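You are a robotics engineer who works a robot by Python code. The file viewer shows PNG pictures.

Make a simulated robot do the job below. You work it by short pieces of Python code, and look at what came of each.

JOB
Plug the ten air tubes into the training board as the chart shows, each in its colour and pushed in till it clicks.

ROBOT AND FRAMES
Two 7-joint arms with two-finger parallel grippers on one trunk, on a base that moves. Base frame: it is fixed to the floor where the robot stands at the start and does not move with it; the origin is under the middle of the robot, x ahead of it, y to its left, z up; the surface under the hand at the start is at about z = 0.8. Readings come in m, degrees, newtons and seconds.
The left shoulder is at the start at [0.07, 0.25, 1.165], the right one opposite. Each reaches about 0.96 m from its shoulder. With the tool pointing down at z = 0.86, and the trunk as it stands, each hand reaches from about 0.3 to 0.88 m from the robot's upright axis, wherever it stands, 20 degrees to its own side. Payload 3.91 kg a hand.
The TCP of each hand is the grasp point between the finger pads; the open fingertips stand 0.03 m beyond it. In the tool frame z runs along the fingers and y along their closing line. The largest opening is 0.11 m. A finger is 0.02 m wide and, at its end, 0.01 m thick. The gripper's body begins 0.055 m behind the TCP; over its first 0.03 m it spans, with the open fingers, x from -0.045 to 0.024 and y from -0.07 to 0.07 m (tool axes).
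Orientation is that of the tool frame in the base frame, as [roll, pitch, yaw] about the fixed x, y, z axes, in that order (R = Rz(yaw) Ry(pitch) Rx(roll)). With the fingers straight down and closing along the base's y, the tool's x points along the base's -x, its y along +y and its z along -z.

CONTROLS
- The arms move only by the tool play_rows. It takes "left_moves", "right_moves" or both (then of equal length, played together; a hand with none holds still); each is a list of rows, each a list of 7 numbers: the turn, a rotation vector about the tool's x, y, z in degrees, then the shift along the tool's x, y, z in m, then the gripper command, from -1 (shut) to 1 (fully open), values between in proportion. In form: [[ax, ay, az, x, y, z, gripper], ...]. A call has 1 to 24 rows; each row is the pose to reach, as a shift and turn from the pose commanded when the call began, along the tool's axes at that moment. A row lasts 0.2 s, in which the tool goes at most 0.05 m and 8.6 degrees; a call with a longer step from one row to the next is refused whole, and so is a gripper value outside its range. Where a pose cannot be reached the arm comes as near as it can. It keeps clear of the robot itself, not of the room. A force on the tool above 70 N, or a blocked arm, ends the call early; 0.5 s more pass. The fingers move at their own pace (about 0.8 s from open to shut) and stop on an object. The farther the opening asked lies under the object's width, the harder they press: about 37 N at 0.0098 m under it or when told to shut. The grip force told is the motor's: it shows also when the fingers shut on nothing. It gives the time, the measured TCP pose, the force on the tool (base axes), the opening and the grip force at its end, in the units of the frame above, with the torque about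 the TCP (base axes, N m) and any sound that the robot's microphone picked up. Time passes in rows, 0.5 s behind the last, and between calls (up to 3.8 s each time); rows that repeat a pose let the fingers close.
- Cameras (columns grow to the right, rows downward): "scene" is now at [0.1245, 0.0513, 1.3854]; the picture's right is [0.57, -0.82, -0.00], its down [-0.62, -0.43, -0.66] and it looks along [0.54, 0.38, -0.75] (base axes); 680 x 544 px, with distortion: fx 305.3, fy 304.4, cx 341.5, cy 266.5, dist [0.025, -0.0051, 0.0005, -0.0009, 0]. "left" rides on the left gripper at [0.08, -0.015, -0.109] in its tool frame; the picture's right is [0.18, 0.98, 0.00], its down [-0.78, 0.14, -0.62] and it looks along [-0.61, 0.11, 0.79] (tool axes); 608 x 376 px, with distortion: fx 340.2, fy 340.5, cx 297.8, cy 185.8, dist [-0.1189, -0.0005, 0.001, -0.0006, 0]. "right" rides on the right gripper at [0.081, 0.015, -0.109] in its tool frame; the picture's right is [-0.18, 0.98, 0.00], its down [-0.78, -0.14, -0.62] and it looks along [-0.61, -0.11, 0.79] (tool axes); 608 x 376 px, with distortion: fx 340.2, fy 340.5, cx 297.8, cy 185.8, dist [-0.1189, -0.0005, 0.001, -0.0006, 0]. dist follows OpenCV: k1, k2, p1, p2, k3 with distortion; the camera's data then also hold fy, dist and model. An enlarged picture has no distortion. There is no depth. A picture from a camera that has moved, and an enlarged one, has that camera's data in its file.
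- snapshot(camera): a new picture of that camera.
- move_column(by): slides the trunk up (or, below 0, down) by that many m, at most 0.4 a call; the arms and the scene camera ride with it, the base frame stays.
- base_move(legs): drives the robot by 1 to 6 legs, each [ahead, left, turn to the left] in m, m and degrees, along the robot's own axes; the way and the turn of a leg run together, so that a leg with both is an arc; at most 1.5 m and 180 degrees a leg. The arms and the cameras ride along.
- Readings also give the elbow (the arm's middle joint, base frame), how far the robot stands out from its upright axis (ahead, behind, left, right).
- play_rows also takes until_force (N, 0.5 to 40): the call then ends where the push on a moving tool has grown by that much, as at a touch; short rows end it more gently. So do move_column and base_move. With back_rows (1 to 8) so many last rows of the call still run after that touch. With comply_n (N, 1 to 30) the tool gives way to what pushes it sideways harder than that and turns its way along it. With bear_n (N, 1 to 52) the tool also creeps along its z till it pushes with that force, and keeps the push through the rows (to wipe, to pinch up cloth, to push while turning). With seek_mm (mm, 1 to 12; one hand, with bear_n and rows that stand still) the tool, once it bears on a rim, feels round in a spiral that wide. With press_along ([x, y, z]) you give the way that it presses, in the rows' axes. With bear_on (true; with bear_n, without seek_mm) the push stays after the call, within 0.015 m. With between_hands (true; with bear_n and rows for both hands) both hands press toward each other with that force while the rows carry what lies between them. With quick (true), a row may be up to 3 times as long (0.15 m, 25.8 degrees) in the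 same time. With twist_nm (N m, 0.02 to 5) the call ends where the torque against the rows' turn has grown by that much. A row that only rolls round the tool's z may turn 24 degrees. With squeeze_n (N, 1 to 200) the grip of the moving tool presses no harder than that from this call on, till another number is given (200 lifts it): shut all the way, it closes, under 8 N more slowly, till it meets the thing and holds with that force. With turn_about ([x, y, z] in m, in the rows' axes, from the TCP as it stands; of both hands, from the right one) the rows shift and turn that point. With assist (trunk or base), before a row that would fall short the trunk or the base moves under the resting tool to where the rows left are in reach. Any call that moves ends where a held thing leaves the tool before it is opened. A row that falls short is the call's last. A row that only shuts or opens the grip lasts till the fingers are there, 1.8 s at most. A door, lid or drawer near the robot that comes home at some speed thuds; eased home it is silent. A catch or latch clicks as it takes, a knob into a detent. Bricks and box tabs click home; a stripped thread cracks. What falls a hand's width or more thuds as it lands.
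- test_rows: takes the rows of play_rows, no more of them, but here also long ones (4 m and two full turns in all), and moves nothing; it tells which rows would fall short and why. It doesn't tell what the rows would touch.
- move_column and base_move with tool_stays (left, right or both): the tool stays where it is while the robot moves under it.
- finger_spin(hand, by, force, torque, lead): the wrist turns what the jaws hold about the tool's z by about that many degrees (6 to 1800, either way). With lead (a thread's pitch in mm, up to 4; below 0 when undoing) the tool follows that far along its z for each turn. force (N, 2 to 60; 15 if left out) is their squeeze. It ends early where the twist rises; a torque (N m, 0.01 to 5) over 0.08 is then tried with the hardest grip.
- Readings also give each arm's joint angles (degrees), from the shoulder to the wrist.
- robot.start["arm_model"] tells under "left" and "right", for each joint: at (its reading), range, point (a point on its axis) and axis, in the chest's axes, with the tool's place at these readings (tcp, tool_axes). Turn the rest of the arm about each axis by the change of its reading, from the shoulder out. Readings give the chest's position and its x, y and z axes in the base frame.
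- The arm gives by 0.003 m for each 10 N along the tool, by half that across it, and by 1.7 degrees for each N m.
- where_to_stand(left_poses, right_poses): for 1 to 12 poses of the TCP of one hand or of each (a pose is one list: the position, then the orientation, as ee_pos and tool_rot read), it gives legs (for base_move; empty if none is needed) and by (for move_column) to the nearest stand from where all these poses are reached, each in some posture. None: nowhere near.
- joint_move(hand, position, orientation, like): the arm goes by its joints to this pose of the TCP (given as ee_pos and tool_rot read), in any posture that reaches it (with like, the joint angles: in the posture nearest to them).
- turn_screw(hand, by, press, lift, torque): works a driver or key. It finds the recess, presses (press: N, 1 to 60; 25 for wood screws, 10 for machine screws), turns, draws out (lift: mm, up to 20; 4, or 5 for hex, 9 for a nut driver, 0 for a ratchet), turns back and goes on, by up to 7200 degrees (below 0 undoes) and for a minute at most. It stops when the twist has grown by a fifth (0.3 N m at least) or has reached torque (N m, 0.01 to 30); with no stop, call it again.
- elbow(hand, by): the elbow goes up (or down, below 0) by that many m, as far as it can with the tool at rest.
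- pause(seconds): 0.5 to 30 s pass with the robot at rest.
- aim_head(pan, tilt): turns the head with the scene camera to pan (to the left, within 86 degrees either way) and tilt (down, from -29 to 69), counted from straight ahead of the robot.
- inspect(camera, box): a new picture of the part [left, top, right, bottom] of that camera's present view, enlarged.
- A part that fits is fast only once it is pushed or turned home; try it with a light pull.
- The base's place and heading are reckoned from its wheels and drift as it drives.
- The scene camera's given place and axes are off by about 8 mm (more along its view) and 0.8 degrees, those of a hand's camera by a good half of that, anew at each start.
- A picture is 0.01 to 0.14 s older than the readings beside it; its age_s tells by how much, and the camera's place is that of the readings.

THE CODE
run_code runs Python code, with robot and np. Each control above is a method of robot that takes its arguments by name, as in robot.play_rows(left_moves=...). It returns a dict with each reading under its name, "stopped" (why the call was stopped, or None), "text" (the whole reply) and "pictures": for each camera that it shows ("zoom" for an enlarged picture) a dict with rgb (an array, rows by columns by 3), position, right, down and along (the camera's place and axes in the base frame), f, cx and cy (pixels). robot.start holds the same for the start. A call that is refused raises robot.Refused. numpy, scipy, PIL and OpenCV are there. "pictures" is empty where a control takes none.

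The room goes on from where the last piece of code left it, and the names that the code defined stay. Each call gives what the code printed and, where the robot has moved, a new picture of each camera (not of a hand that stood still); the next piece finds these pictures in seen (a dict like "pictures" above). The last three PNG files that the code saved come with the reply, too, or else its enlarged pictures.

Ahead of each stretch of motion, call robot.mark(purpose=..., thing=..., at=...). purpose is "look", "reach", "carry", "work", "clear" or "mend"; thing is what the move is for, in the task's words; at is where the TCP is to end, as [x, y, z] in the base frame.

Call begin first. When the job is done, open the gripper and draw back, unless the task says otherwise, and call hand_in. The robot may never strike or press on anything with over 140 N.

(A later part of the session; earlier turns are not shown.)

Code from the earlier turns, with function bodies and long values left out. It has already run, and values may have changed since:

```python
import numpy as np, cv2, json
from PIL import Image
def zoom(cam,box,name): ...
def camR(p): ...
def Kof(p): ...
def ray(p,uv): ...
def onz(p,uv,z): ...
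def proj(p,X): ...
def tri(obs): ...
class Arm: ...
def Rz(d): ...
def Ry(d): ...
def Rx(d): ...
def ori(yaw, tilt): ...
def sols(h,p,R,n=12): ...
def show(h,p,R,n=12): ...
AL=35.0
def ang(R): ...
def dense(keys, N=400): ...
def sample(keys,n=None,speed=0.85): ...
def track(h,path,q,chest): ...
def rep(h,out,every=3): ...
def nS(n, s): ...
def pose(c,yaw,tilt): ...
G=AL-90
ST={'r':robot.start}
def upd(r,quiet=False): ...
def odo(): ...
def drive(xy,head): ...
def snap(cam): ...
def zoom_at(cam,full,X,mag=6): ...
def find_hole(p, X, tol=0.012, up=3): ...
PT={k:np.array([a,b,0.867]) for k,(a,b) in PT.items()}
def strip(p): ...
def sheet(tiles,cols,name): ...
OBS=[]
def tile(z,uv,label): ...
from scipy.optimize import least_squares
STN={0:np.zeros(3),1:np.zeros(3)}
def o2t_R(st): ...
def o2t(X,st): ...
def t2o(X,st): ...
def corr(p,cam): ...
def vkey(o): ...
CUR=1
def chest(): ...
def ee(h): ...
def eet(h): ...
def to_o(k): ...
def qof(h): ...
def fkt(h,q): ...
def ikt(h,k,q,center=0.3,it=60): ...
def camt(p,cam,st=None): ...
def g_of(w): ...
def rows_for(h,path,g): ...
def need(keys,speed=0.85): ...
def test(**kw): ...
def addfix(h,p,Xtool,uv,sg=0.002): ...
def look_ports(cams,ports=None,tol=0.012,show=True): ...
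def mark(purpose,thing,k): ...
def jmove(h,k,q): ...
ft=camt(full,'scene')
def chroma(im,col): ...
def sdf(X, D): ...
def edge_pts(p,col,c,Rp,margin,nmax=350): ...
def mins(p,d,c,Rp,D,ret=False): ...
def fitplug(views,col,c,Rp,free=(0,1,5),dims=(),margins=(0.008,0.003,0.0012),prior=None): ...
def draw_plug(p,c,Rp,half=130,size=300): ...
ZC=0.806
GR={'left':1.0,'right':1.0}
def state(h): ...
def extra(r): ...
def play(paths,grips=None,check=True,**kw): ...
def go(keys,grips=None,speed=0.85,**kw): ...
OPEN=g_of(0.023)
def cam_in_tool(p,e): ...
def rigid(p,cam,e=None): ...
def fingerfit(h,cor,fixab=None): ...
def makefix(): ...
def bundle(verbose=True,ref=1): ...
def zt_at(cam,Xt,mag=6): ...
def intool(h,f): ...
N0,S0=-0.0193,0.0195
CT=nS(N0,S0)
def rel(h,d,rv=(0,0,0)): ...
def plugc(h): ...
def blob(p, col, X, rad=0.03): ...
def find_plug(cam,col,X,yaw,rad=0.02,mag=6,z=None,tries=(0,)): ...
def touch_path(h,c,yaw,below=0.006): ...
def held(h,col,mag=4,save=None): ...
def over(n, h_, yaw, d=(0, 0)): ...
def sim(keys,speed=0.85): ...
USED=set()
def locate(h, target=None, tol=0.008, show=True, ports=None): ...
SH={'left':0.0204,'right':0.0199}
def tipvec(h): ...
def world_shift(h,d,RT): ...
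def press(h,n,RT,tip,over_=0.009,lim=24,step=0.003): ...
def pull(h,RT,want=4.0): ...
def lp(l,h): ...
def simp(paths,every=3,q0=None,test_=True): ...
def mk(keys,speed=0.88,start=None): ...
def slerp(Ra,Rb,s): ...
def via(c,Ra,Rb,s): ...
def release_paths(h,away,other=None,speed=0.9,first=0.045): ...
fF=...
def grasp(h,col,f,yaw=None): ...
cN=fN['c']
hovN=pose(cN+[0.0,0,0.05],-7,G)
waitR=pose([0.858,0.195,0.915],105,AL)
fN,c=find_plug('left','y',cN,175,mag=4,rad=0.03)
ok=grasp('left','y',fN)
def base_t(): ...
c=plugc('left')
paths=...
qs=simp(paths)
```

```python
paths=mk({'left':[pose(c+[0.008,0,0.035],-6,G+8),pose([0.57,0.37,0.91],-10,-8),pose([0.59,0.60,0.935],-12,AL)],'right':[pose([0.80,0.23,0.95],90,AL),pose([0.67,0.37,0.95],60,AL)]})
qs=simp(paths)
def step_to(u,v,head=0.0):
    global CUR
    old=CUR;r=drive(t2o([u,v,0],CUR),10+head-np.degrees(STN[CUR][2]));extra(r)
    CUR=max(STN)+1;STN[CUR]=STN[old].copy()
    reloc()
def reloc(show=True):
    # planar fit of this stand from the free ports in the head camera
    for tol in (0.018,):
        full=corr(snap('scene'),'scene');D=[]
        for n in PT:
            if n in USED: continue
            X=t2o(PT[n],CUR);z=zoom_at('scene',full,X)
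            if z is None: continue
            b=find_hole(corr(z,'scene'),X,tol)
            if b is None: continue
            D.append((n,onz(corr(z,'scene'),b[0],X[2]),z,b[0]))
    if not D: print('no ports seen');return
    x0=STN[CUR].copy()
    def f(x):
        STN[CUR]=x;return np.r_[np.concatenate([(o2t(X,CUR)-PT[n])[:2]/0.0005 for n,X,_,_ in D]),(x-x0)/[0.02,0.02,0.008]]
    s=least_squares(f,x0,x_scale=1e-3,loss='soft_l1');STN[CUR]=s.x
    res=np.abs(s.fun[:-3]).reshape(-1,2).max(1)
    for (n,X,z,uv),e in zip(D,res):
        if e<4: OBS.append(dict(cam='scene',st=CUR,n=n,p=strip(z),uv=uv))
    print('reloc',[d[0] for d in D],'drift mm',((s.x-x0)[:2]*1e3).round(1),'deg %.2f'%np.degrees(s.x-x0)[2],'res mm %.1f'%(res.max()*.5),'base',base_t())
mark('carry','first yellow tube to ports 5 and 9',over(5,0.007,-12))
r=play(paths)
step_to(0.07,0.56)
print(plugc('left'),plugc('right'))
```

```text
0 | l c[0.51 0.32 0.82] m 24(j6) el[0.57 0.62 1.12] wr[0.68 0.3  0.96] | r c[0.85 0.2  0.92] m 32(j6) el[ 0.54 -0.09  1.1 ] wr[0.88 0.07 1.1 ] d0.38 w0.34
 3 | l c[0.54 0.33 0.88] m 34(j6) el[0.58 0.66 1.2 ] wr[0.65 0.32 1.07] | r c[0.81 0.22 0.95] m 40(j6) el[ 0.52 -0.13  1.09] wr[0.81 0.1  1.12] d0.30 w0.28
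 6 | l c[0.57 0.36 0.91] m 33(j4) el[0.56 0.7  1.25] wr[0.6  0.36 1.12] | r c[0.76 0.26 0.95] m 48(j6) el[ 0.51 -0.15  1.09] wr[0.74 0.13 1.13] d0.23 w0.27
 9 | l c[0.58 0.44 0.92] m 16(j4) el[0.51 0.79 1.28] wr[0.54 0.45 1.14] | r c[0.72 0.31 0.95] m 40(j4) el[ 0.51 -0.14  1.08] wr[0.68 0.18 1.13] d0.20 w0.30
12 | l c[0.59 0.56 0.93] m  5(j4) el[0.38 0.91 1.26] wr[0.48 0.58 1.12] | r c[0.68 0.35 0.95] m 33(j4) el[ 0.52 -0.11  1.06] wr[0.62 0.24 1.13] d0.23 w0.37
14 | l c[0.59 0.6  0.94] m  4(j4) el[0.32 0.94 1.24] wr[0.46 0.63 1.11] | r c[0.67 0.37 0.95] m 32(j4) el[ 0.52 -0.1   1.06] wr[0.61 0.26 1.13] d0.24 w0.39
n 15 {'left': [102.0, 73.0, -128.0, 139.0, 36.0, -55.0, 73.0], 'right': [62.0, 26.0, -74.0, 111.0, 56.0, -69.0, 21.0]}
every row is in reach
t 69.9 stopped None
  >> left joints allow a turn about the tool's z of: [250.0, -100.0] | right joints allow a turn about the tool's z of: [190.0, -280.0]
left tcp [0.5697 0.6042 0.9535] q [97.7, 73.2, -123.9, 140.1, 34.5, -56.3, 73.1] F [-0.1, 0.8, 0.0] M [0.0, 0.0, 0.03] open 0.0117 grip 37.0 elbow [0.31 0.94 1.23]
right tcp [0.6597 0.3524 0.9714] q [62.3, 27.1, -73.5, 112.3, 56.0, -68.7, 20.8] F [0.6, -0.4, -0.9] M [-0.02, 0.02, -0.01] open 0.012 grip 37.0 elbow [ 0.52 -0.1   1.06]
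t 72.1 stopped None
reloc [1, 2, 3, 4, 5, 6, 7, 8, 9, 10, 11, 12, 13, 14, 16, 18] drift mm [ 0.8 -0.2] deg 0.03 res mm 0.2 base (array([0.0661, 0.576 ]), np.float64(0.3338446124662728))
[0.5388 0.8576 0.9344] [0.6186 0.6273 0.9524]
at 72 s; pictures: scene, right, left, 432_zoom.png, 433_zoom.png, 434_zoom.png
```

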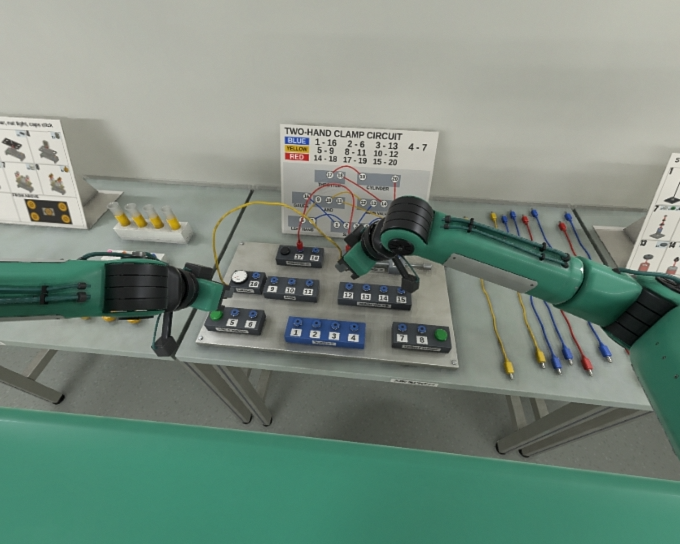

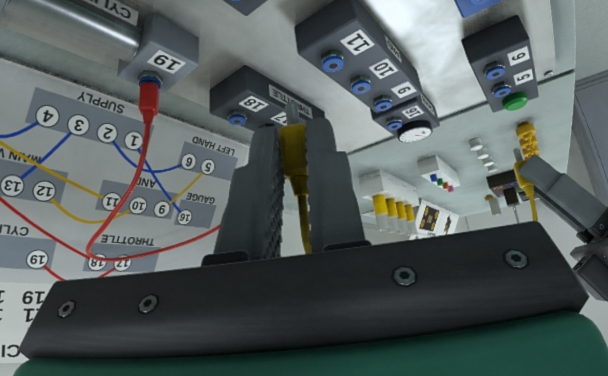

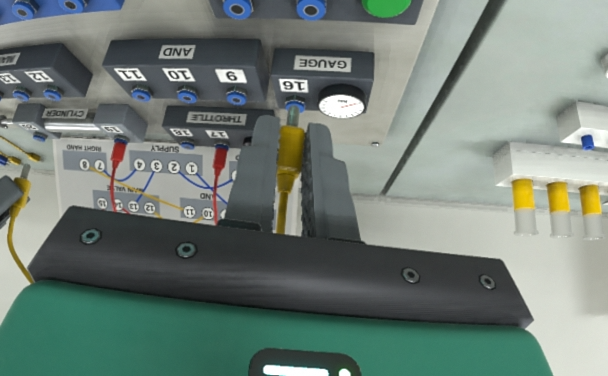

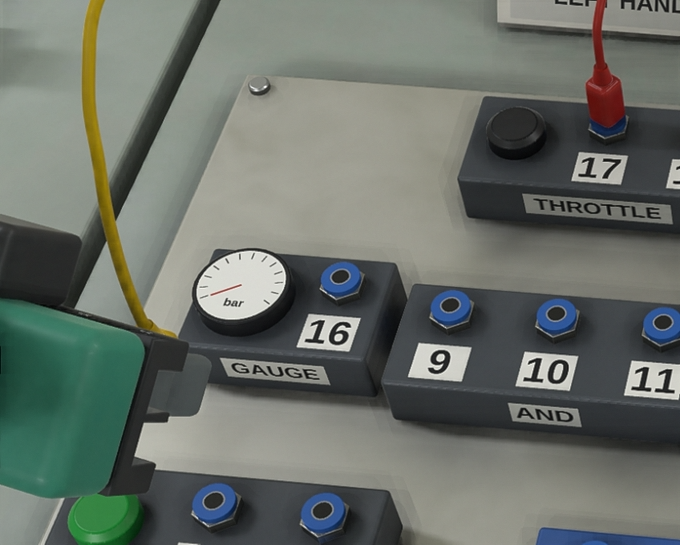

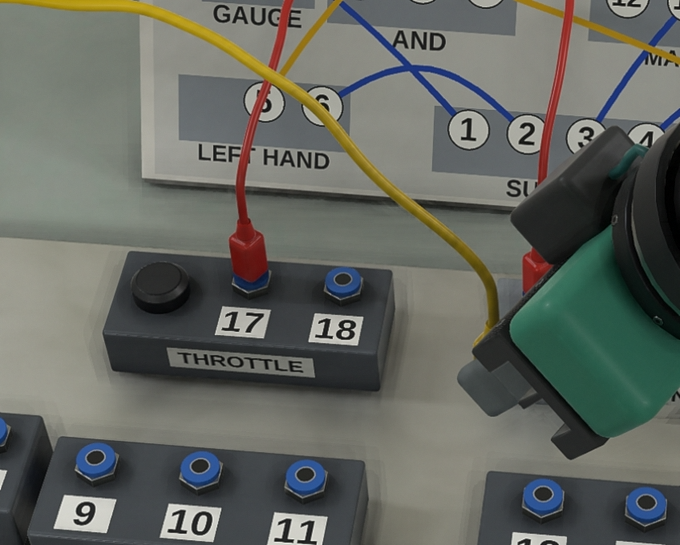

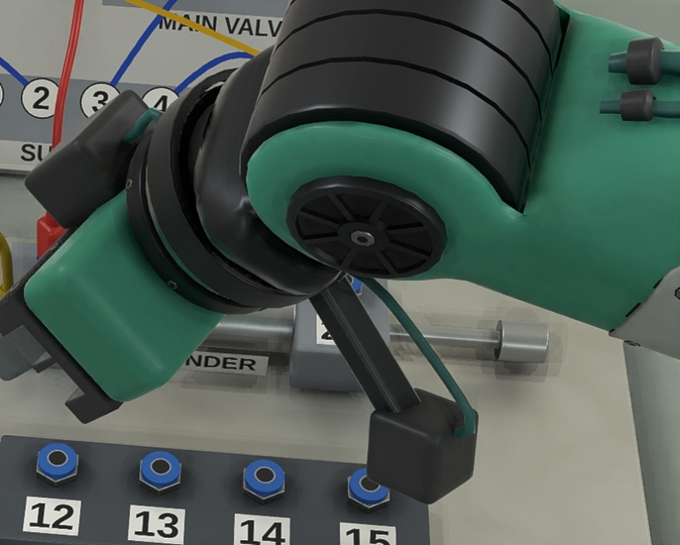

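```python
def aim(h,n,col,side=None):
    fh,_,im=held(h,col);SH[h]=fh['c'][0]
    pT,RT,seen_=locate(h,n);tip=pT+RT@tipvec(h)
    print('tip - port',((tip-PT[n])*1e3).round(1),'axis',RT@nS(0,1))
    a=zt_at(h,tip,4.5);im=a['rgb'][:376].copy()
    if side:
        c=zt_at(side,tip,6)
        if c is not None: im=np.hstack([im,c['rgb'][:376] if side!='scene' else c['rgb'][84:460]])
    Image.fromarray(im).save('a.png')
    return RT,tip,seen_,fh
def pull(h,RT,over_=0.009):
    z0=eet(h)[0][2];up=over_+0.0035
    r=play({h:[world_shift(h,[0,0,up*s],RT) for s in (0.6,1,1)]},check=False)
    print('pull: Fz %.1f rose %.4f'%(r[h+'_ft_force'][2],eet(h)[0][2]-z0));return r[h+'_ft_force'][2]
COL={'r':'red','y':'yellow','b':'blue'}
def plug(h,n,col,side=None):
    RT,tip,seen_,fh=aim(h,n,col,side);d=tip-PT[n]
    if not seen_ or np.linalg.norm(d[:2])>0.004 or not 0.002<d[2]<0.014 or abs(fh['c'][1])>0.001: print('CHECK before pressing');return False
    mark('work','press the %s plug into port %d'%(COL[col],n),eet(h)[0]-d-[0,0,0.014])
    sn,depth=press(h,n,RT,tip);ST['RT']=RT
    ok=False
    if sn and depth>0.0115:
        F=pull(h,RT);ok=F<-2
        USED.add(n)
    a=zt_at(h,PT[n],4.5);Image.fromarray(a['rgb']).save('b.png')
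    return ok
r=go({'left':[over(5,0.007,-12)],'right':[pose([0.62,0.655,0.93],62,AL)]},speed=0.4)
print(plug('left',5,'y','right'))
```

```text
t 73.4 stopped None
  >> left joints allow a turn about the tool's z of: [260.0, -100.0] | right joints allow a turn about the tool's z of: [190.0, -290.0]
left tcp [0.5156 0.8653 0.9036] q [87.3, 72.0, -122.1, 136.8, 25.5, -53.7, 76.7] F [0.2, -0.4, -0.4] M [0.0, -0.02, -0.01] open 0.0117 grip 36.5 elbow [0.27 1.2  1.21]
right tcp [0.6114 0.6385 0.9494] q [61.2, 23.4, -75.1, 108.2, 54.6, -66.8, 18.8] F [0.7, 0.4, 0.6] M [-0.05, -0.01, -0.02] open 0.012 grip 36.8 elbow [0.47 0.19 1.05]
left held s 0.0185 y -0.0000 med 0.067 [361]
left ports [1, 5, 6, 9, 10, 11, 12] dp [-0.7 -0.3 -1.2] drot [0.03 0.09 0.01] res 0.3
tip - port [-0.2 -1.   7.7] axis [-0.0034  0.0009 -1.    ]
t 76.2 stopped None
  >> left joints allow a turn about the tool's z of: [260.0, -100.0] | heard: snap
left tcp [0.5157 0.8661 0.8814] q [83.2, 71.1, -122.0, 134.7, 20.2, -52.2, 79.3] F [0.4, 1.3, 20.6] M [0.03, -0.18, 0.04] open 0.0117 grip 37.2 elbow [0.28 1.19 1.2 ]
depth 0.0145 snap
t 77.2 stopped None
  >> left joints allow a turn about the tool's z of: [260.0, -100.0]
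left tcp [0.5166 0.8645 0.8828] q [83.9, 71.0, -121.7, 135.0, 22.8, -52.7, 78.1] F [-0.6, -2.0, -9.4] M [0.0, 0.17, -0.01] open 0.0117 grip 36.7 elbow [0.28 1.2  1.2 ]
pull: Fz -9.4 rose 0.0014
True
at 77 s; pictures: scene, right, left, a.png, b.png
```

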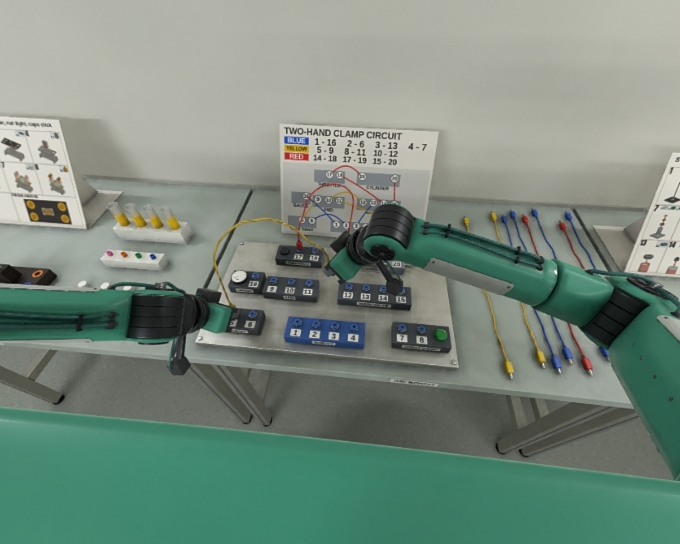

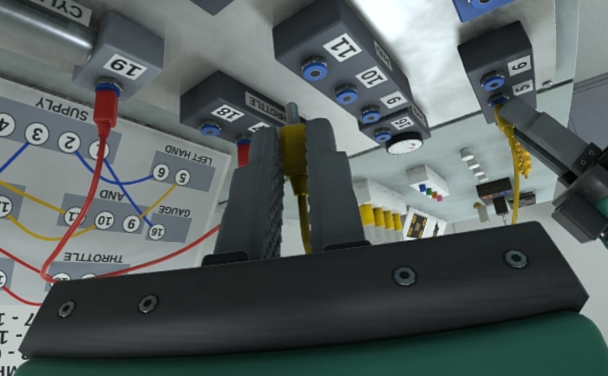

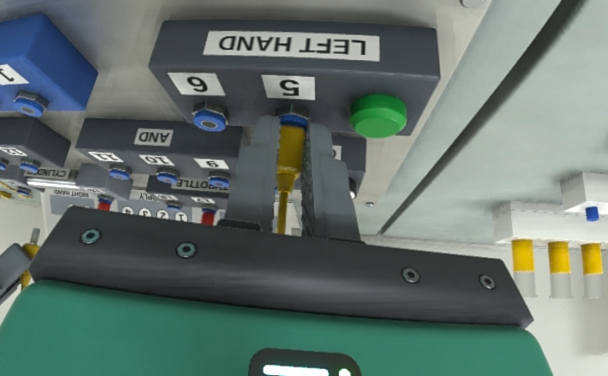

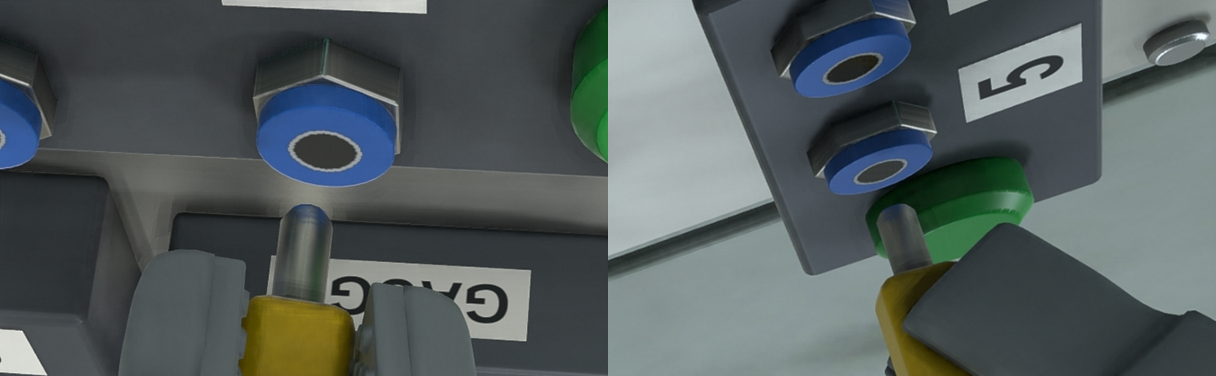

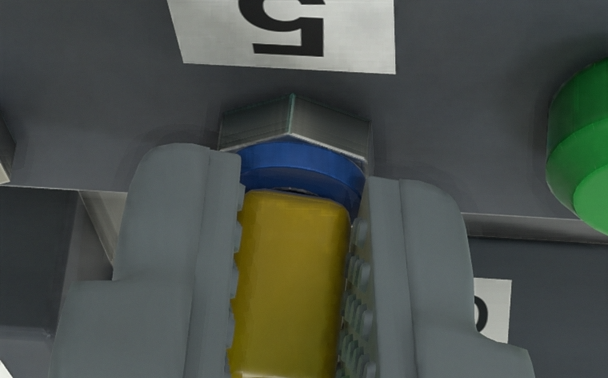

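```python
def pull(h,RT,over_=0.009):
    F=max(ST['r'][h+'_ft_force'][2],12);z0=eet(h)[0][2];up=over_*(F+5)/F
    r=play({h:[world_shift(h,[0,0,up*s],RT) for s in (0.6,1,1)]},check=False)
    print('pull: Fz %.1f rose %.4f'%(r[h+'_ft_force'][2],eet(h)[0][2]-z0));return r[h+'_ft_force'][2]
def release_paths(h,away,other=None,speed=0.9,first=0.045,dtilt=0):
    F=ST['r'][h+'_ft_force'][2]
    k0=rel(h,nS(0,np.clip(-F/2200,0,0.004)));p,R=k0
    c=p+R@CT+R@nS(0.7*first,-0.7*first);R1=R@Ry(dtilt);k1=(c-R1@CT,R1)
    ks={h:[k0,k1]+list(away)}
    if other: ks.update({o:[eet(o)]+list(v) for o,v in other.items()})
    n=max(need(k,speed) for k in ks.values())
    paths={o:([k[0]]+sample(k,n)) for o,k in ks.items()}
    return paths,{h:OPEN}
print(ang(ori(0,35)@Ry(10)@ori(0,25).T),ang(ori(0,35)@Ry(-10)@ori(0,25).T))
paths,gr=release_paths('left',[pose([0.45,0.90,0.94],-12,3)],{'right':[pose([0.628,0.74,0.915],65,AL),over(9,0.007,66)]},speed=0.55,dtilt=8)
qs=simp(paths,every=2)
```

```text
1.3441604908513555e-15 20.000000000000004
 0 | l c[0.54 0.86 0.86] m 10(j4) el[0.28 1.19 1.2 ] wr[0.41 0.89 1.04] | r c[0.62 0.66 0.93] m 36(j4) el[0.48 0.19 1.05] wr[0.56 0.54 1.11] d0.23 w0.38
 2 | l c[0.51 0.87 0.88] m  6(j4) el[0.27 1.2  1.22] wr[0.41 0.89 1.07] | r c[0.62 0.69 0.93] m 40(j4) el[0.48 0.21 1.05] wr[0.57 0.57 1.1 ] d0.22 w0.36
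 4 | l c[0.49 0.87 0.91] m  3(j4) el[0.25 1.21 1.23] wr[0.41 0.89 1.11] | r c[0.63 0.72 0.92] m 36(j2) el[0.49 0.25 1.04] wr[0.57 0.61 1.09] d0.21 w0.33
 6 | l c[0.46 0.89 0.93] m  3(j4) el[0.24 1.21 1.24] wr[0.42 0.9  1.14] | r c[0.63 0.76 0.91] m 31(j2) el[0.49 0.29 1.04] wr[0.58 0.65 1.08] d0.21 w0.30
 8 | l c[0.45 0.9  0.94] m  5(j4) el[0.24 1.21 1.24] wr[0.43 0.9  1.16] | r c[0.63 0.79 0.89] m 27(j2) el[0.49 0.31 1.03] wr[0.58 0.67 1.06] d0.22 w0.29
 9 | l c[0.45 0.9  0.94] m  5(j4) el[0.24 1.21 1.24] wr[0.43 0.9  1.16] | r c[0.63 0.8  0.88] m 26(j2) el[0.49 0.32 1.03] wr[0.58 0.68 1.06] d0.22 w0.29
n 10 {'left': [103.0, 77.0, -119.0, 138.0, 78.0, -75.0, 49.0], 'right': [61.0, 3.0, -80.0, 86.0, 52.0, -61.0, 14.0]}
every row is in reach
at 77 s; pictures: scene
```

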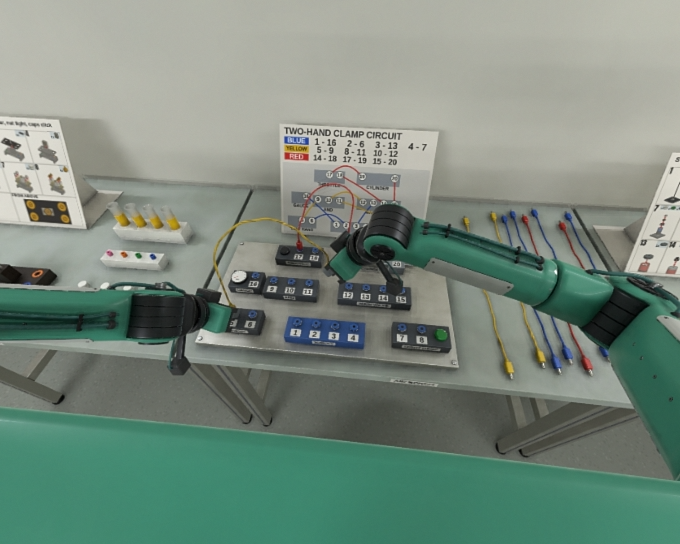

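```python
mark('carry','second end of the yellow tube to port 9',over(9,0.007,66))
r=play(paths,gr)
print(plug('right',9,'y','left'))
z=zt_at('scene',PT[5]+[0,0,.015],6);Image.fromarray(z['rgb']).save('c.png')
```

```text
t 79.6 stopped None
  >> left joints allow a turn about the tool's z of: [220.0, -120.0] | right joints allow a turn about the tool's z of: [160.0, -270.0]
left tcp [0.4404 0.9037 0.9682] q [104.2, 77.9, -119.4, 139.5, 76.8, -75.3, 50.2] F [-0.1, 0.2, 0.1] M [0.01, 0.01, 0.0] open 0.023 grip 0.0 elbow [0.23 1.21 1.24]
right tcp [0.625  0.7774 0.9012] q [60.3, 3.9, -79.3, 87.1, 50.8, -61.9, 15.3] F [0.1, 0.0, 0.0] M [0.01, 0.0, 0.01] open 0.012 grip 36.7 elbow [0.49 0.32 1.03]
right held s 0.0208 y 0.0001 med 0.067 [342]
right ports [6, 9, 10, 18] dp [0.1 0.3 0. ] drot [-0.12 -0.07 -0.07] res 0.4
tip - port [-0.9 -0.6  4.2] axis [ 0.0025 -0.0026 -1.    ]
t 82.4 stopped None
  >> right joints allow a turn about the tool's z of: [150.0, -260.0] | heard: snap
right tcp [0.6259 0.7785 0.8818] q [58.6, 3.8, -79.8, 85.5, 49.7, -59.3, 14.0] F [-1.7, -0.9, 17.0] M [0.23, -0.11, -0.01] open 0.012 grip 37.1 elbow [0.49 0.32 1.02]
depth 0.0152 snap
t 83.2 stopped None
  >> right joints allow a turn about the tool's z of: [150.0, -270.0]
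right tcp [0.6262 0.7787 0.8821] q [58.8, 3.9, -79.6, 85.7, 50.2, -60.1, 14.0] F [-1.3, 3.2, -3.7] M [0.07, 0.01, 0.03] open 0.012 grip 37.2 elbow [0.48 0.32 1.02]
pull: Fz -3.7 rose 0.0003
True
at 83 s; pictures: scene, right, left, a.png, b.png, c.png
```

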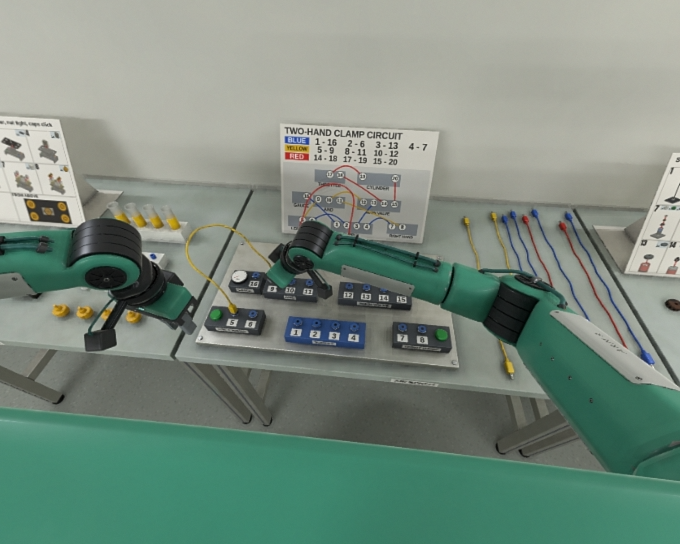

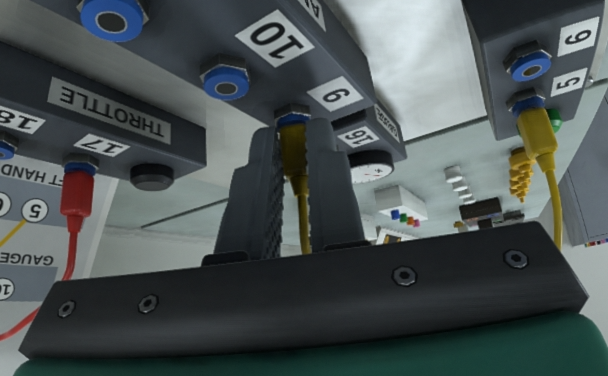

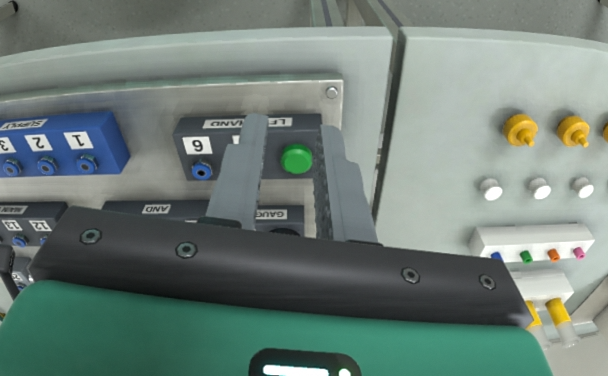

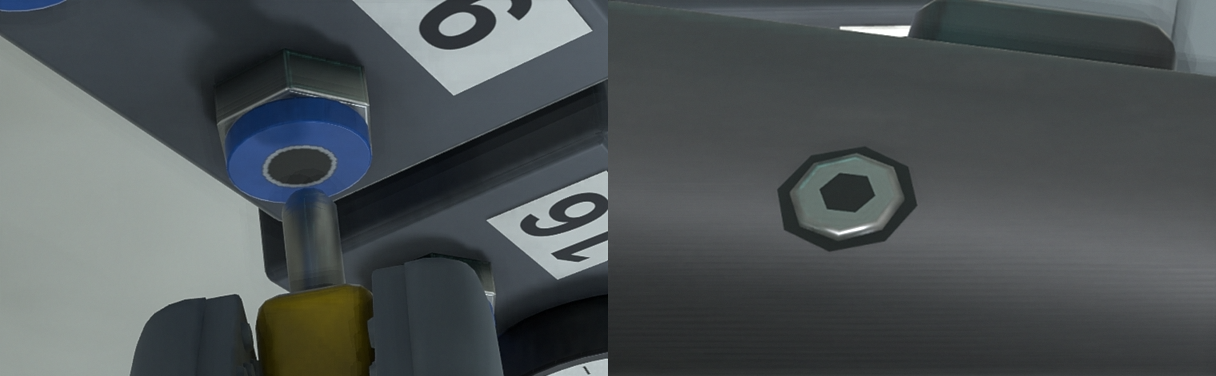

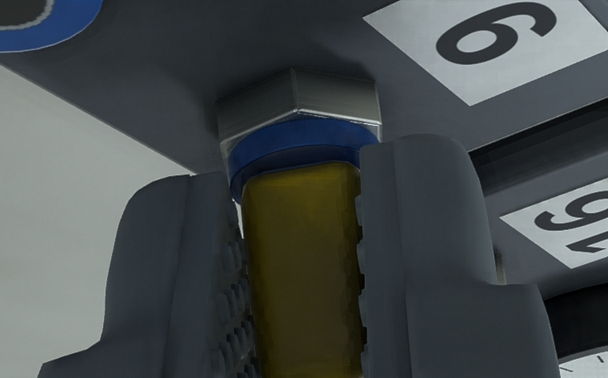

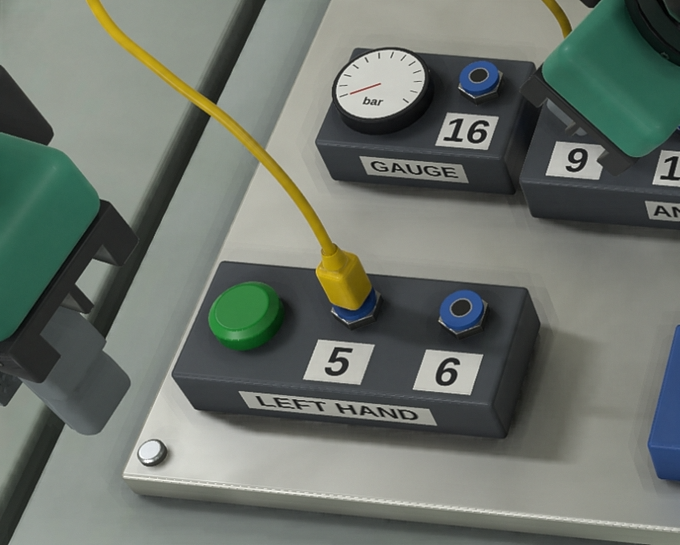

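```python
TUBE={}
for nm,uvn,uvf in [('Y2',(386,378),(383,225)),('Y4',(419,367),(412,221)),('B5',(435,372),(422,225)),('B6',(447,361),(431,221)),('R7',(465,374),(443,226)),('B8',(487,360),(453,219)),('R9',(519,390),(478,231)),('B10',(528,369),(488,223))]:
    TUBE[nm]=[onz(ft,uvn,0.809),onz(ft,uvf,0.809)];print(nm,TUBE[nm])
paths,gr=release_paths('right',[pose([0.63,0.62,0.95],72,28),pose([0.69,0.40,0.98],110,5)],{'left':[pose([0.45,0.80,0.96],-8,-8),pose([0.46,0.63,0.96],0,-28)]})
qs=simp(paths)
```

```text
Y2 [array([0.4854, 0.2557, 0.809 ]), array([0.9536, 0.2718, 0.809 ])]
Y4 [array([0.5162, 0.1867, 0.809 ]), array([0.9808, 0.1833, 0.809 ])]
B5 [array([0.5091, 0.1542, 0.809 ]), array([0.9654, 0.1537, 0.809 ])]
B6 [array([0.536 , 0.1266, 0.809 ]), array([0.9866, 0.1252, 0.809 ])]
R7 [array([0.5117, 0.0928, 0.809 ]), array([0.9672, 0.0909, 0.809 ])]
B8 [array([0.5478, 0.0418, 0.809 ]), array([1.0026, 0.0571, 0.809 ])]
R9 [array([ 0.4909, -0.0089,  0.809 ]), array([ 0.9552, -0.0098,  0.809 ])]
B10 [array([ 0.5373, -0.0388,  0.809 ]), array([ 0.9943, -0.0459,  0.809 ])]
 0 | r c[0.63 0.8  0.86] m 26(j2) el[0.48 0.32 1.02] wr[0.58 0.68 1.04] | l c[0.45 0.9  0.94] m  5(j4) el[0.24 1.21 1.24] wr[0.43 0.91 1.16] d0.23 w0.30
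 3 | r c[0.62 0.71 0.92] m 37(j2) el[0.49 0.24 1.05] wr[0.57 0.6  1.1 ] | l c[0.45 0.84 0.96] m  7(j4) el[0.32 1.18 1.26] wr[0.45 0.84 1.17] d0.22 w0.28
 6 | r c[0.63 0.59 0.96] m 39(j4) el[0.48 0.15 1.09] wr[0.61 0.5  1.15] | l c[0.45 0.77 0.96] m 13(j4) el[0.41 1.12 1.28] wr[0.49 0.77 1.17] d0.26 w0.30
 9 | r c[0.66 0.48 0.98] m 30(j6) el[0.46 0.11 1.13] wr[0.66 0.42 1.18] | l c[0.46 0.7  0.96] m 21(j4) el[0.47 1.05 1.27] wr[0.52 0.7  1.17] d0.30 w0.31
12 | r c[0.69 0.41 0.98] m 22(j6) el[0.46 0.09 1.16] wr[0.69 0.38 1.2 ] | l c[0.46 0.64 0.96] m 31(j4) el[0.5  0.99 1.26] wr[0.55 0.64 1.16] d0.32 w0.29
13 | r c[0.69 0.4  0.98] m 21(j6) el[0.46 0.09 1.16] wr[0.7  0.38 1.2 ] | l c[0.46 0.63 0.96] m 32(j4) el[0.51 0.98 1.25] wr[0.56 0.63 1.15] d0.33 w0.29
n 14 {'right': [78.0, 38.0, -77.0, 93.0, 85.0, -93.0, -56.0], 'left': [95.0, 26.0, -107.0, 111.0, 118.0, -79.0, 78.0]}
every row is in reach
at 83 s; pictures: scene
```

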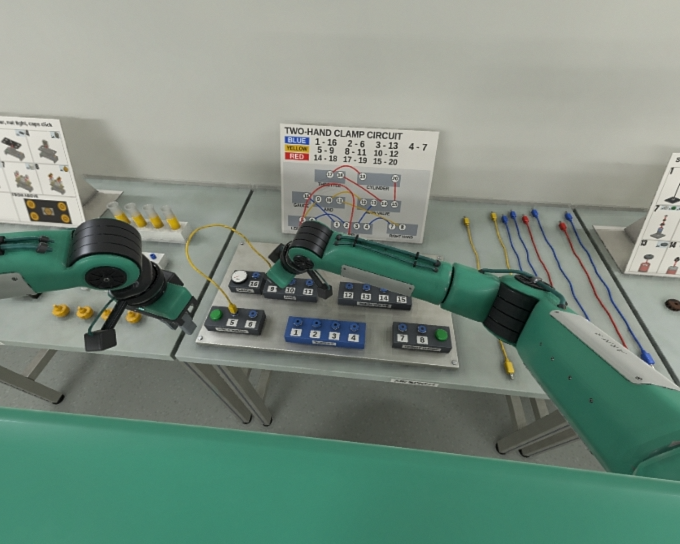

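```python
paths,gr=release_paths('right',[pose([0.63,0.62,0.95],72,28),pose([0.69,0.40,0.98],110,5)],{'left':[pose([0.43,0.80,0.96],-8,-6),pose([0.455,0.63,0.96],0,-28)]})
mark('clear','yellow tube in ports 5 and 9',paths['right'][-1])
r=play(paths,gr)
mark('reach','near plug of the second red tube',pose(np.r_[TUBE['R7'][0][:2],ZC],0,G))
step_to(0.125,0.23)
fN,pN=find_plug('scene','r',TUBE['R7'][0],180);fF,pF=find_plug('scene','r',TUBE['R7'][1],0)
zoom('scene',[30,110,330,350],'a')
```

```text
t 87.2 stopped None
  >> left joints allow a turn about the tool's z of: [260.0, -130.0] | right joints allow a turn about the tool's z of: [230.0, -110.0]
right tcp [0.6931 0.3939 1.013 ] q [78.9, 38.3, -76.7, 93.6, 85.6, -94.0, -55.2] F [-0.5, 1.0, -0.1] M [-0.03, 0.03, -0.01] open 0.0227 grip 0.1 elbow [0.46 0.09 1.16]
left tcp [0.4643 0.6283 0.9862] q [95.9, 26.1, -107.1, 112.9, 117.8, -78.3, 79.2] F [0.5, 1.0, -0.6] M [0.02, 0.0, 0.0] open 0.023 grip 0.0 elbow [0.5  0.98 1.25]
t 89.5 stopped None
reloc [1, 2, 3, 4, 6, 7, 8, 10, 11, 12, 13, 14, 15, 16, 18, 20] drift mm [-2.   0.5] deg 0.17 res mm 0.1 base (array([0.1275, 0.2387]), np.float64(0.09965665293364764))
scene r [0.5117 0.0871 0.806 ] yaw -179.2 med 0.198 [232]
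scene r [0.9783 0.0879 0.806 ] yaw 0.4 med 0.185 [126]
at 89 s; pictures: scene, right, left, a.png
```

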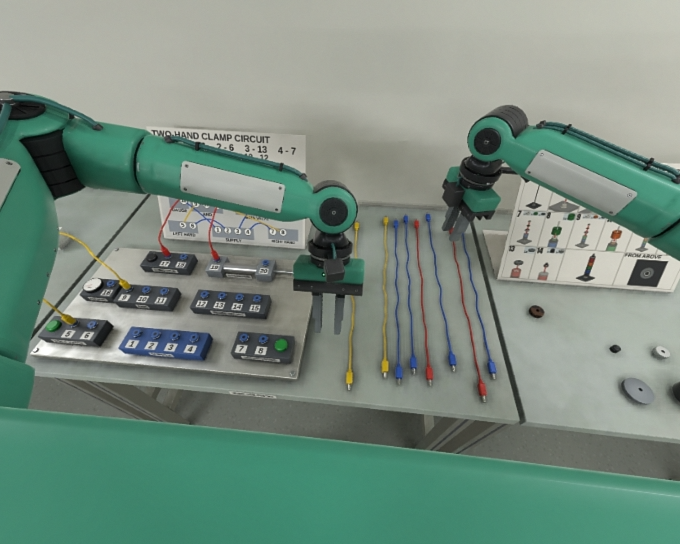

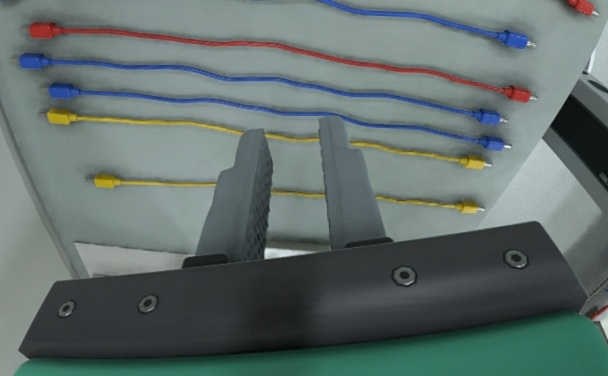

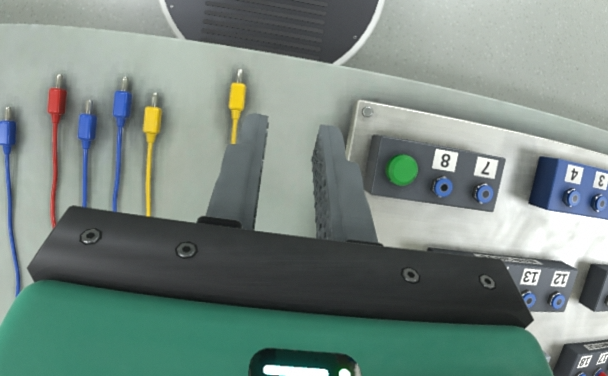

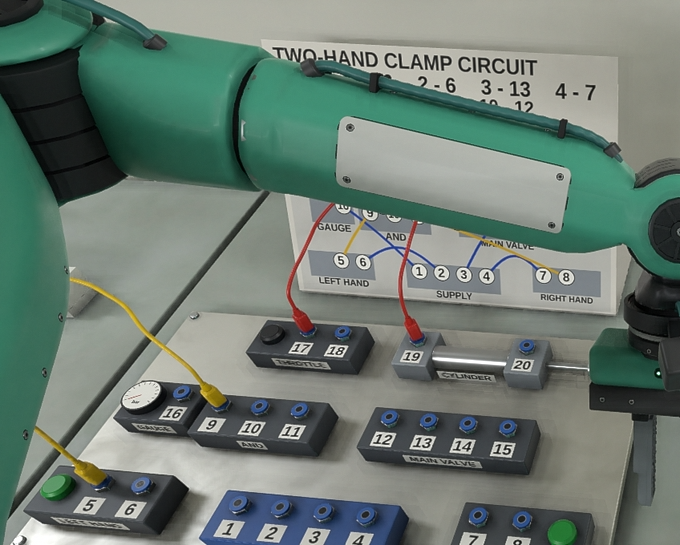

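```python
cN,cF=fN['c'],fF['c']
def hover_fit(h,col,c,yaw,rad=0.02):
    f,p=find_plug(h,col,c,yaw,mag=4,rad=rad,tries=(0,-12,12));intool(h,f)
    Image.fromarray(np.hstack([p['rgb'],draw_plug(p,f['c'],f['R'],size=378)])).save('b.png');return f
hovN=pose(cN+[0,0,0.028],fN['yaw']+180,G)
paths=mk({'left':[pose(cN+[0,0.04,0.09],0,G+5),hovN],'right':[pose([0.90,cF[1]-0.07,0.97],163,-20)]},speed=0.75)
qs=simp(paths)
r=play(paths)
fN=hover_fit('left','r',cN,180)
if fN['med']<0.2 and np.linalg.norm(fN['c']-cN)<0.006:
    print(grasp('left','r',fN))
```

```text
0 | l c[0.51 0.28 0.96] m 33(j4) el[0.57 0.64 1.25] wr[0.62 0.28 1.15] | r c[0.76 0.06 0.99] m 21(j6) el[ 0.53 -0.24  1.16] wr[0.76 0.05 1.2 ] d0.33 w0.28
 3 | l c[0.51 0.21 0.94] m 33(j6) el[0.59 0.56 1.21] wr[0.65 0.21 1.12] | r c[0.8  0.05 0.98] m 22(j6) el[ 0.54 -0.22  1.17] wr[0.79 0.05 1.2 ] d0.33 w0.23
 6 | l c[0.51 0.15 0.91] m 26(j2) el[0.6  0.49 1.16] wr[0.67 0.15 1.06] | r c[0.84 0.04 0.98] m 26(j6) el[ 0.55 -0.21  1.18] wr[0.81 0.05 1.19] d0.35 w0.21
 9 | l c[0.51 0.1  0.86] m 17(j2) el[0.58 0.43 1.11] wr[0.68 0.1  0.99] | r c[0.89 0.02 0.97] m 33(j6) el[ 0.55 -0.21  1.18] wr[0.83 0.04 1.18] d0.40 w0.25
11 | l c[0.51 0.09 0.83] m 15(j2) el[0.57 0.42 1.1 ] wr[0.69 0.09 0.96] | r c[0.9  0.02 0.97] m 35(j6) el[ 0.55 -0.2   1.18] wr[0.83 0.04 1.18] d0.42 w0.26
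n 12 {'left': [72.0, -8.0, -107.0, 62.0, 133.0, -90.0, 65.0], 'right': [84.0, 31.0, -86.0, 75.0, 67.0, -79.0, -118.0]}
every row is in reach
t 92.4 stopped None
  >> left joints allow a turn about the tool's z of: [240.0, -120.0] | right joints allow a turn about the tool's z of: [330.0, -50.0]
left tcp [0.5321 0.0844 0.8509] q [72.4, -7.9, -106.8, 62.4, 132.2, -89.4, 65.2] F [-0.4, 0.2, -0.9] M [0.02, -0.02, -0.03] open 0.023 grip 0.1 elbow [0.57 0.42 1.1 ]
right tcp [0.8962 0.0181 0.9954] q [83.6, 31.7, -85.9, 75.5, 66.8, -80.0, -117.3] F [-0.1, 0.2, -0.6] M [0.02, -0.01, -0.03] open 0.0227 grip 0.0 elbow [ 0.55 -0.2   1.18]
left r [0.51   0.0874 0.806 ] yaw -179.8 med 0.118 [586]
in tool: n -0.0447 y 0.0033 s 0.0225 axis tilt n 0.5 y 0.8 med 0.118 [586]
t 95.3 stopped stopped in row 12 (left hand): the force on the tool changed by as much as was asked; the commanded pose now lies on the row's line, as far along as the tool got
  >> left joints allow a turn about the tool's z of: [240.0, -120.0] | stopped in row 12 (left hand): the force on the tool changed by as much as was asked; the commanded pose now lies on the row's line, as far along as the tool got
left tcp [0.5297 0.0886 0.827 ] q [69.6, -8.4, -107.4, 59.7, 130.5, -90.1, 62.4] F [-0.8, 1.2, 0.1] M [0.0, 0.0, 0.01] open 0.023 grip 0.0 elbow [0.56 0.41 1.08]
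left r [0.5101 0.087  0.8077] yaw -179.7 med 0.077 [694]
in tool: n -0.0194 y -0.0016 s 0.0195 axis tilt n -0.3 y -0.3 med 0.077 [694]
t 96.2 stopped None
  >> left joints allow a turn about the tool's z of: [240.0, -120.0]
left tcp [0.5289 0.0868 0.8261] q [69.6, -8.7, -107.4, 59.3, 130.5, -90.3, 62.4] F [0.7, -0.5, 0.4] M [0.0, 0.0, 0.01] open 0.0114 grip 37.2 elbow [0.56 0.41 1.08]
left held s 0.0197 y -0.0001 med 0.126 [368]
True
at 96 s; pictures: scene, right, left, b.png, a.png
```

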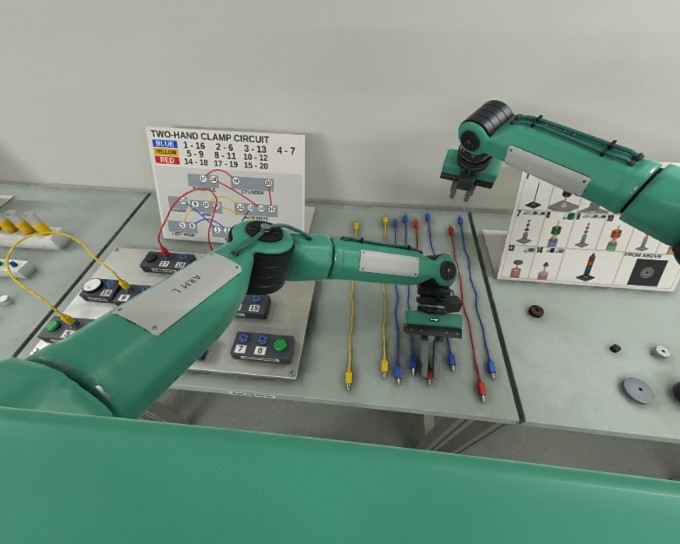

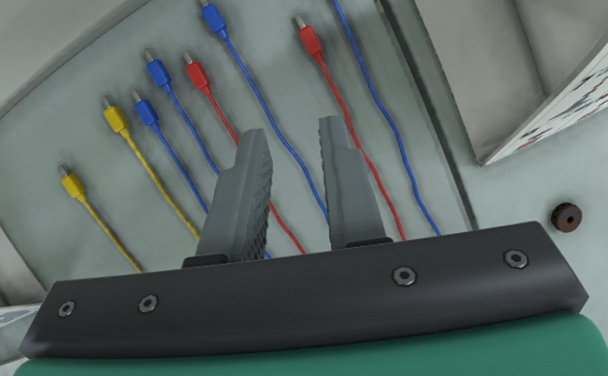

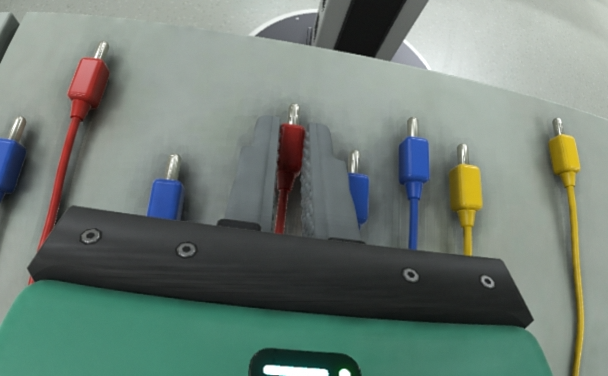

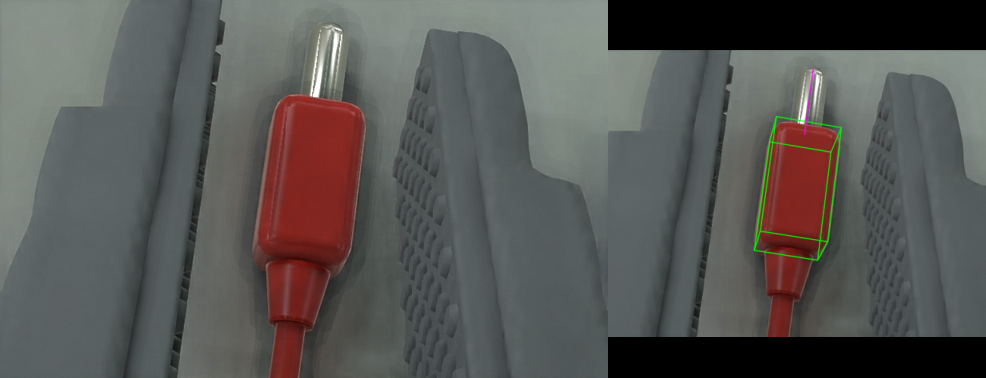

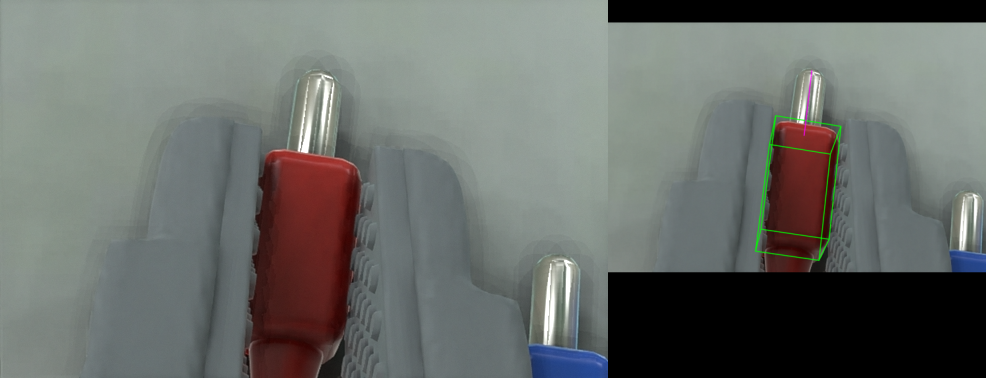

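```python
def lfirst_paths(cF,dv=0.14,yawR=170,du=0.125,hov=0.05):
    c=plugc('left')
    kl=[pose(c+[0.005,0.003,0.035],0,G+8),pose(np.r_[c[:2]+[0.06,0.05],0.895],-10,-8),pose(np.r_[c[:2]+[du,dv],0.915],-30,AL)]
    k0=eet('right');k1=pose(cF+[-0.003,0,hov],yawR,G)
    pl=sample([eet('left')]+kl);n=len(pl)+2
    pl+= [pl[-1]]*2
    nr=max(need([k0,k1],0.7),8);pr=[k0]*(n-nr)+sample([k0,via((k0[0]+k0[1]@CT)*0.4+0.6*(k1[0]+k1[1]@CT)+[0,0,0.015],k0[1],k1[1],0.7),k1],nr)
    return {'left':pl,'right':pr}
paths=lfirst_paths(cF);qs=simp(paths,every=2)
```

```text
0 | l c[0.51 0.09 0.82] m 15(j2) el[0.57 0.42 1.09] wr[0.68 0.09 0.96] | r c[0.9  0.02 0.97] m 35(j6) el[ 0.55 -0.2   1.18] wr[0.84 0.04 1.17] d0.42 w0.27
 2 | l c[0.52 0.1  0.86] m 19(j2) el[0.59 0.44 1.15] wr[0.65 0.09 1.03] | r c[0.9  0.02 0.97] m 35(j6) el[ 0.55 -0.2   1.18] wr[0.84 0.04 1.17] d0.40 w0.24
 4 | l c[0.54 0.11 0.88] m 21(j2) el[0.6  0.45 1.2 ] wr[0.63 0.11 1.08] | r c[0.9  0.02 0.97] m 35(j6) el[ 0.55 -0.2   1.18] wr[0.84 0.04 1.17] d0.38 w0.24
 6 | l c[0.56 0.13 0.89] m 23(j2) el[0.6  0.47 1.24] wr[0.61 0.12 1.1 ] | r c[0.9  0.02 0.97] m 35(j6) el[ 0.55 -0.2   1.18] wr[0.84 0.04 1.17] d0.37 w0.25
 8 | l c[0.58 0.15 0.9 ] m 25(j2) el[0.6  0.48 1.27] wr[0.58 0.15 1.12] | r c[0.9  0.02 0.97] m 35(j6) el[ 0.55 -0.2   1.18] wr[0.84 0.04 1.17] d0.35 w0.29
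10 | l c[0.6  0.17 0.9 ] m 28(j2) el[0.59 0.51 1.3 ] wr[0.55 0.19 1.12] | r c[0.9  0.02 0.97] m 36(j6) el[ 0.55 -0.2   1.18] wr[0.83 0.04 1.17] d0.35 w0.31
12 | l c[0.62 0.2  0.91] m 25(j3) el[0.59 0.55 1.3 ] wr[0.54 0.24 1.11] | r c[0.92 0.04 0.95] m 44(j6) el[ 0.55 -0.2   1.17] wr[0.81 0.07 1.13] d0.35 w0.32
14 | l c[0.63 0.22 0.91] m 20(j4) el[0.58 0.59 1.29] wr[0.52 0.28 1.09] | r c[0.95 0.06 0.91] m 50(j2) el[ 0.56 -0.18  1.14] wr[0.8  0.09 1.07] d0.35 w0.34
16 | l c[0.63 0.23 0.92] m 20(j4) el[0.58 0.6  1.29] wr[0.52 0.29 1.09] | r c[0.97 0.08 0.86] m 45(j2) el[ 0.56 -0.15  1.1 ] wr[0.8  0.11 1.  ] d0.37 w0.34
17 | l c[0.63 0.23 0.92] m 20(j4) el[0.58 0.6  1.29] wr[0.52 0.29 1.09] | r c[0.98 0.09 0.86] m 44(j2) el[ 0.56 -0.14  1.1 ] wr[0.8  0.12 0.98] d0.37 w0.35
n 18 {'left': [102.0, 18.0, -125.0, 124.0, 40.0, -55.0, 98.0], 'right': [72.0, 21.0, -96.0, 69.0, 19.0, -56.0, -92.0]}
every row is in reach
at 96 s; pictures: scene
```

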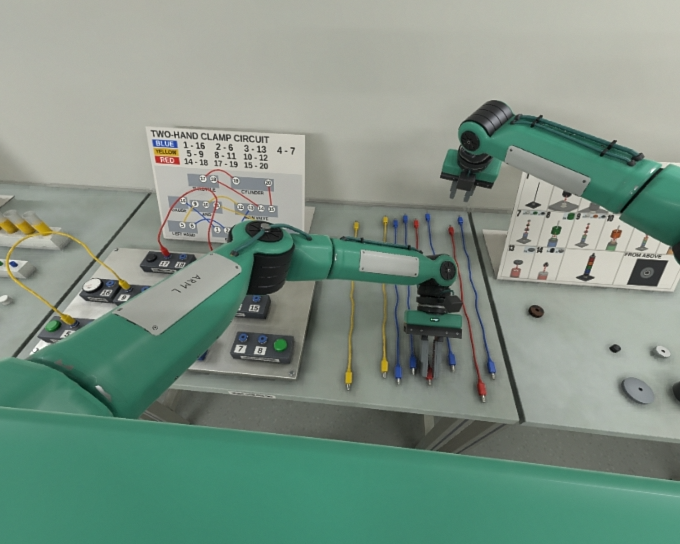

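```python
mark('reach','far plug of the second red tube',pose(cF,180,G))
r=play(paths)
fF=hover_fit('right','r',cF,-10,rad=0.03)
```

```text
t 100.9 stopped None
  >> left joints allow a turn about the tool's z of: [300.0, -170.0] | right joints allow a turn about the tool's z of: [280.0, -110.0]
left tcp [0.6184 0.2396 0.9341] q [102.2, 18.3, -125.1, 124.2, 39.4, -56.0, 98.8] F [0.0, -0.3, -1.1] M [0.01, -0.03, -0.03] open 0.0114 grip 37.4 elbow [0.58 0.6  1.29]
right tcp [0.9532 0.0911 0.8743] q [71.3, 22.1, -94.8, 70.1, 18.3, -56.7, -92.1] F [-0.3, -0.6, 0.2] M [0.0, 0.01, 0.02] open 0.0227 grip 0.1 elbow [ 0.56 -0.14  1.1 ]
right r [0.9787 0.0892 0.806 ] yaw -9.8 med 0.144 [551]
in tool: n -0.0682 y -0.0028 s 0.0258 axis tilt n 0.3 y -0.4 med 0.144 [551]
at 101 s; pictures: scene, right, left, b.png
```

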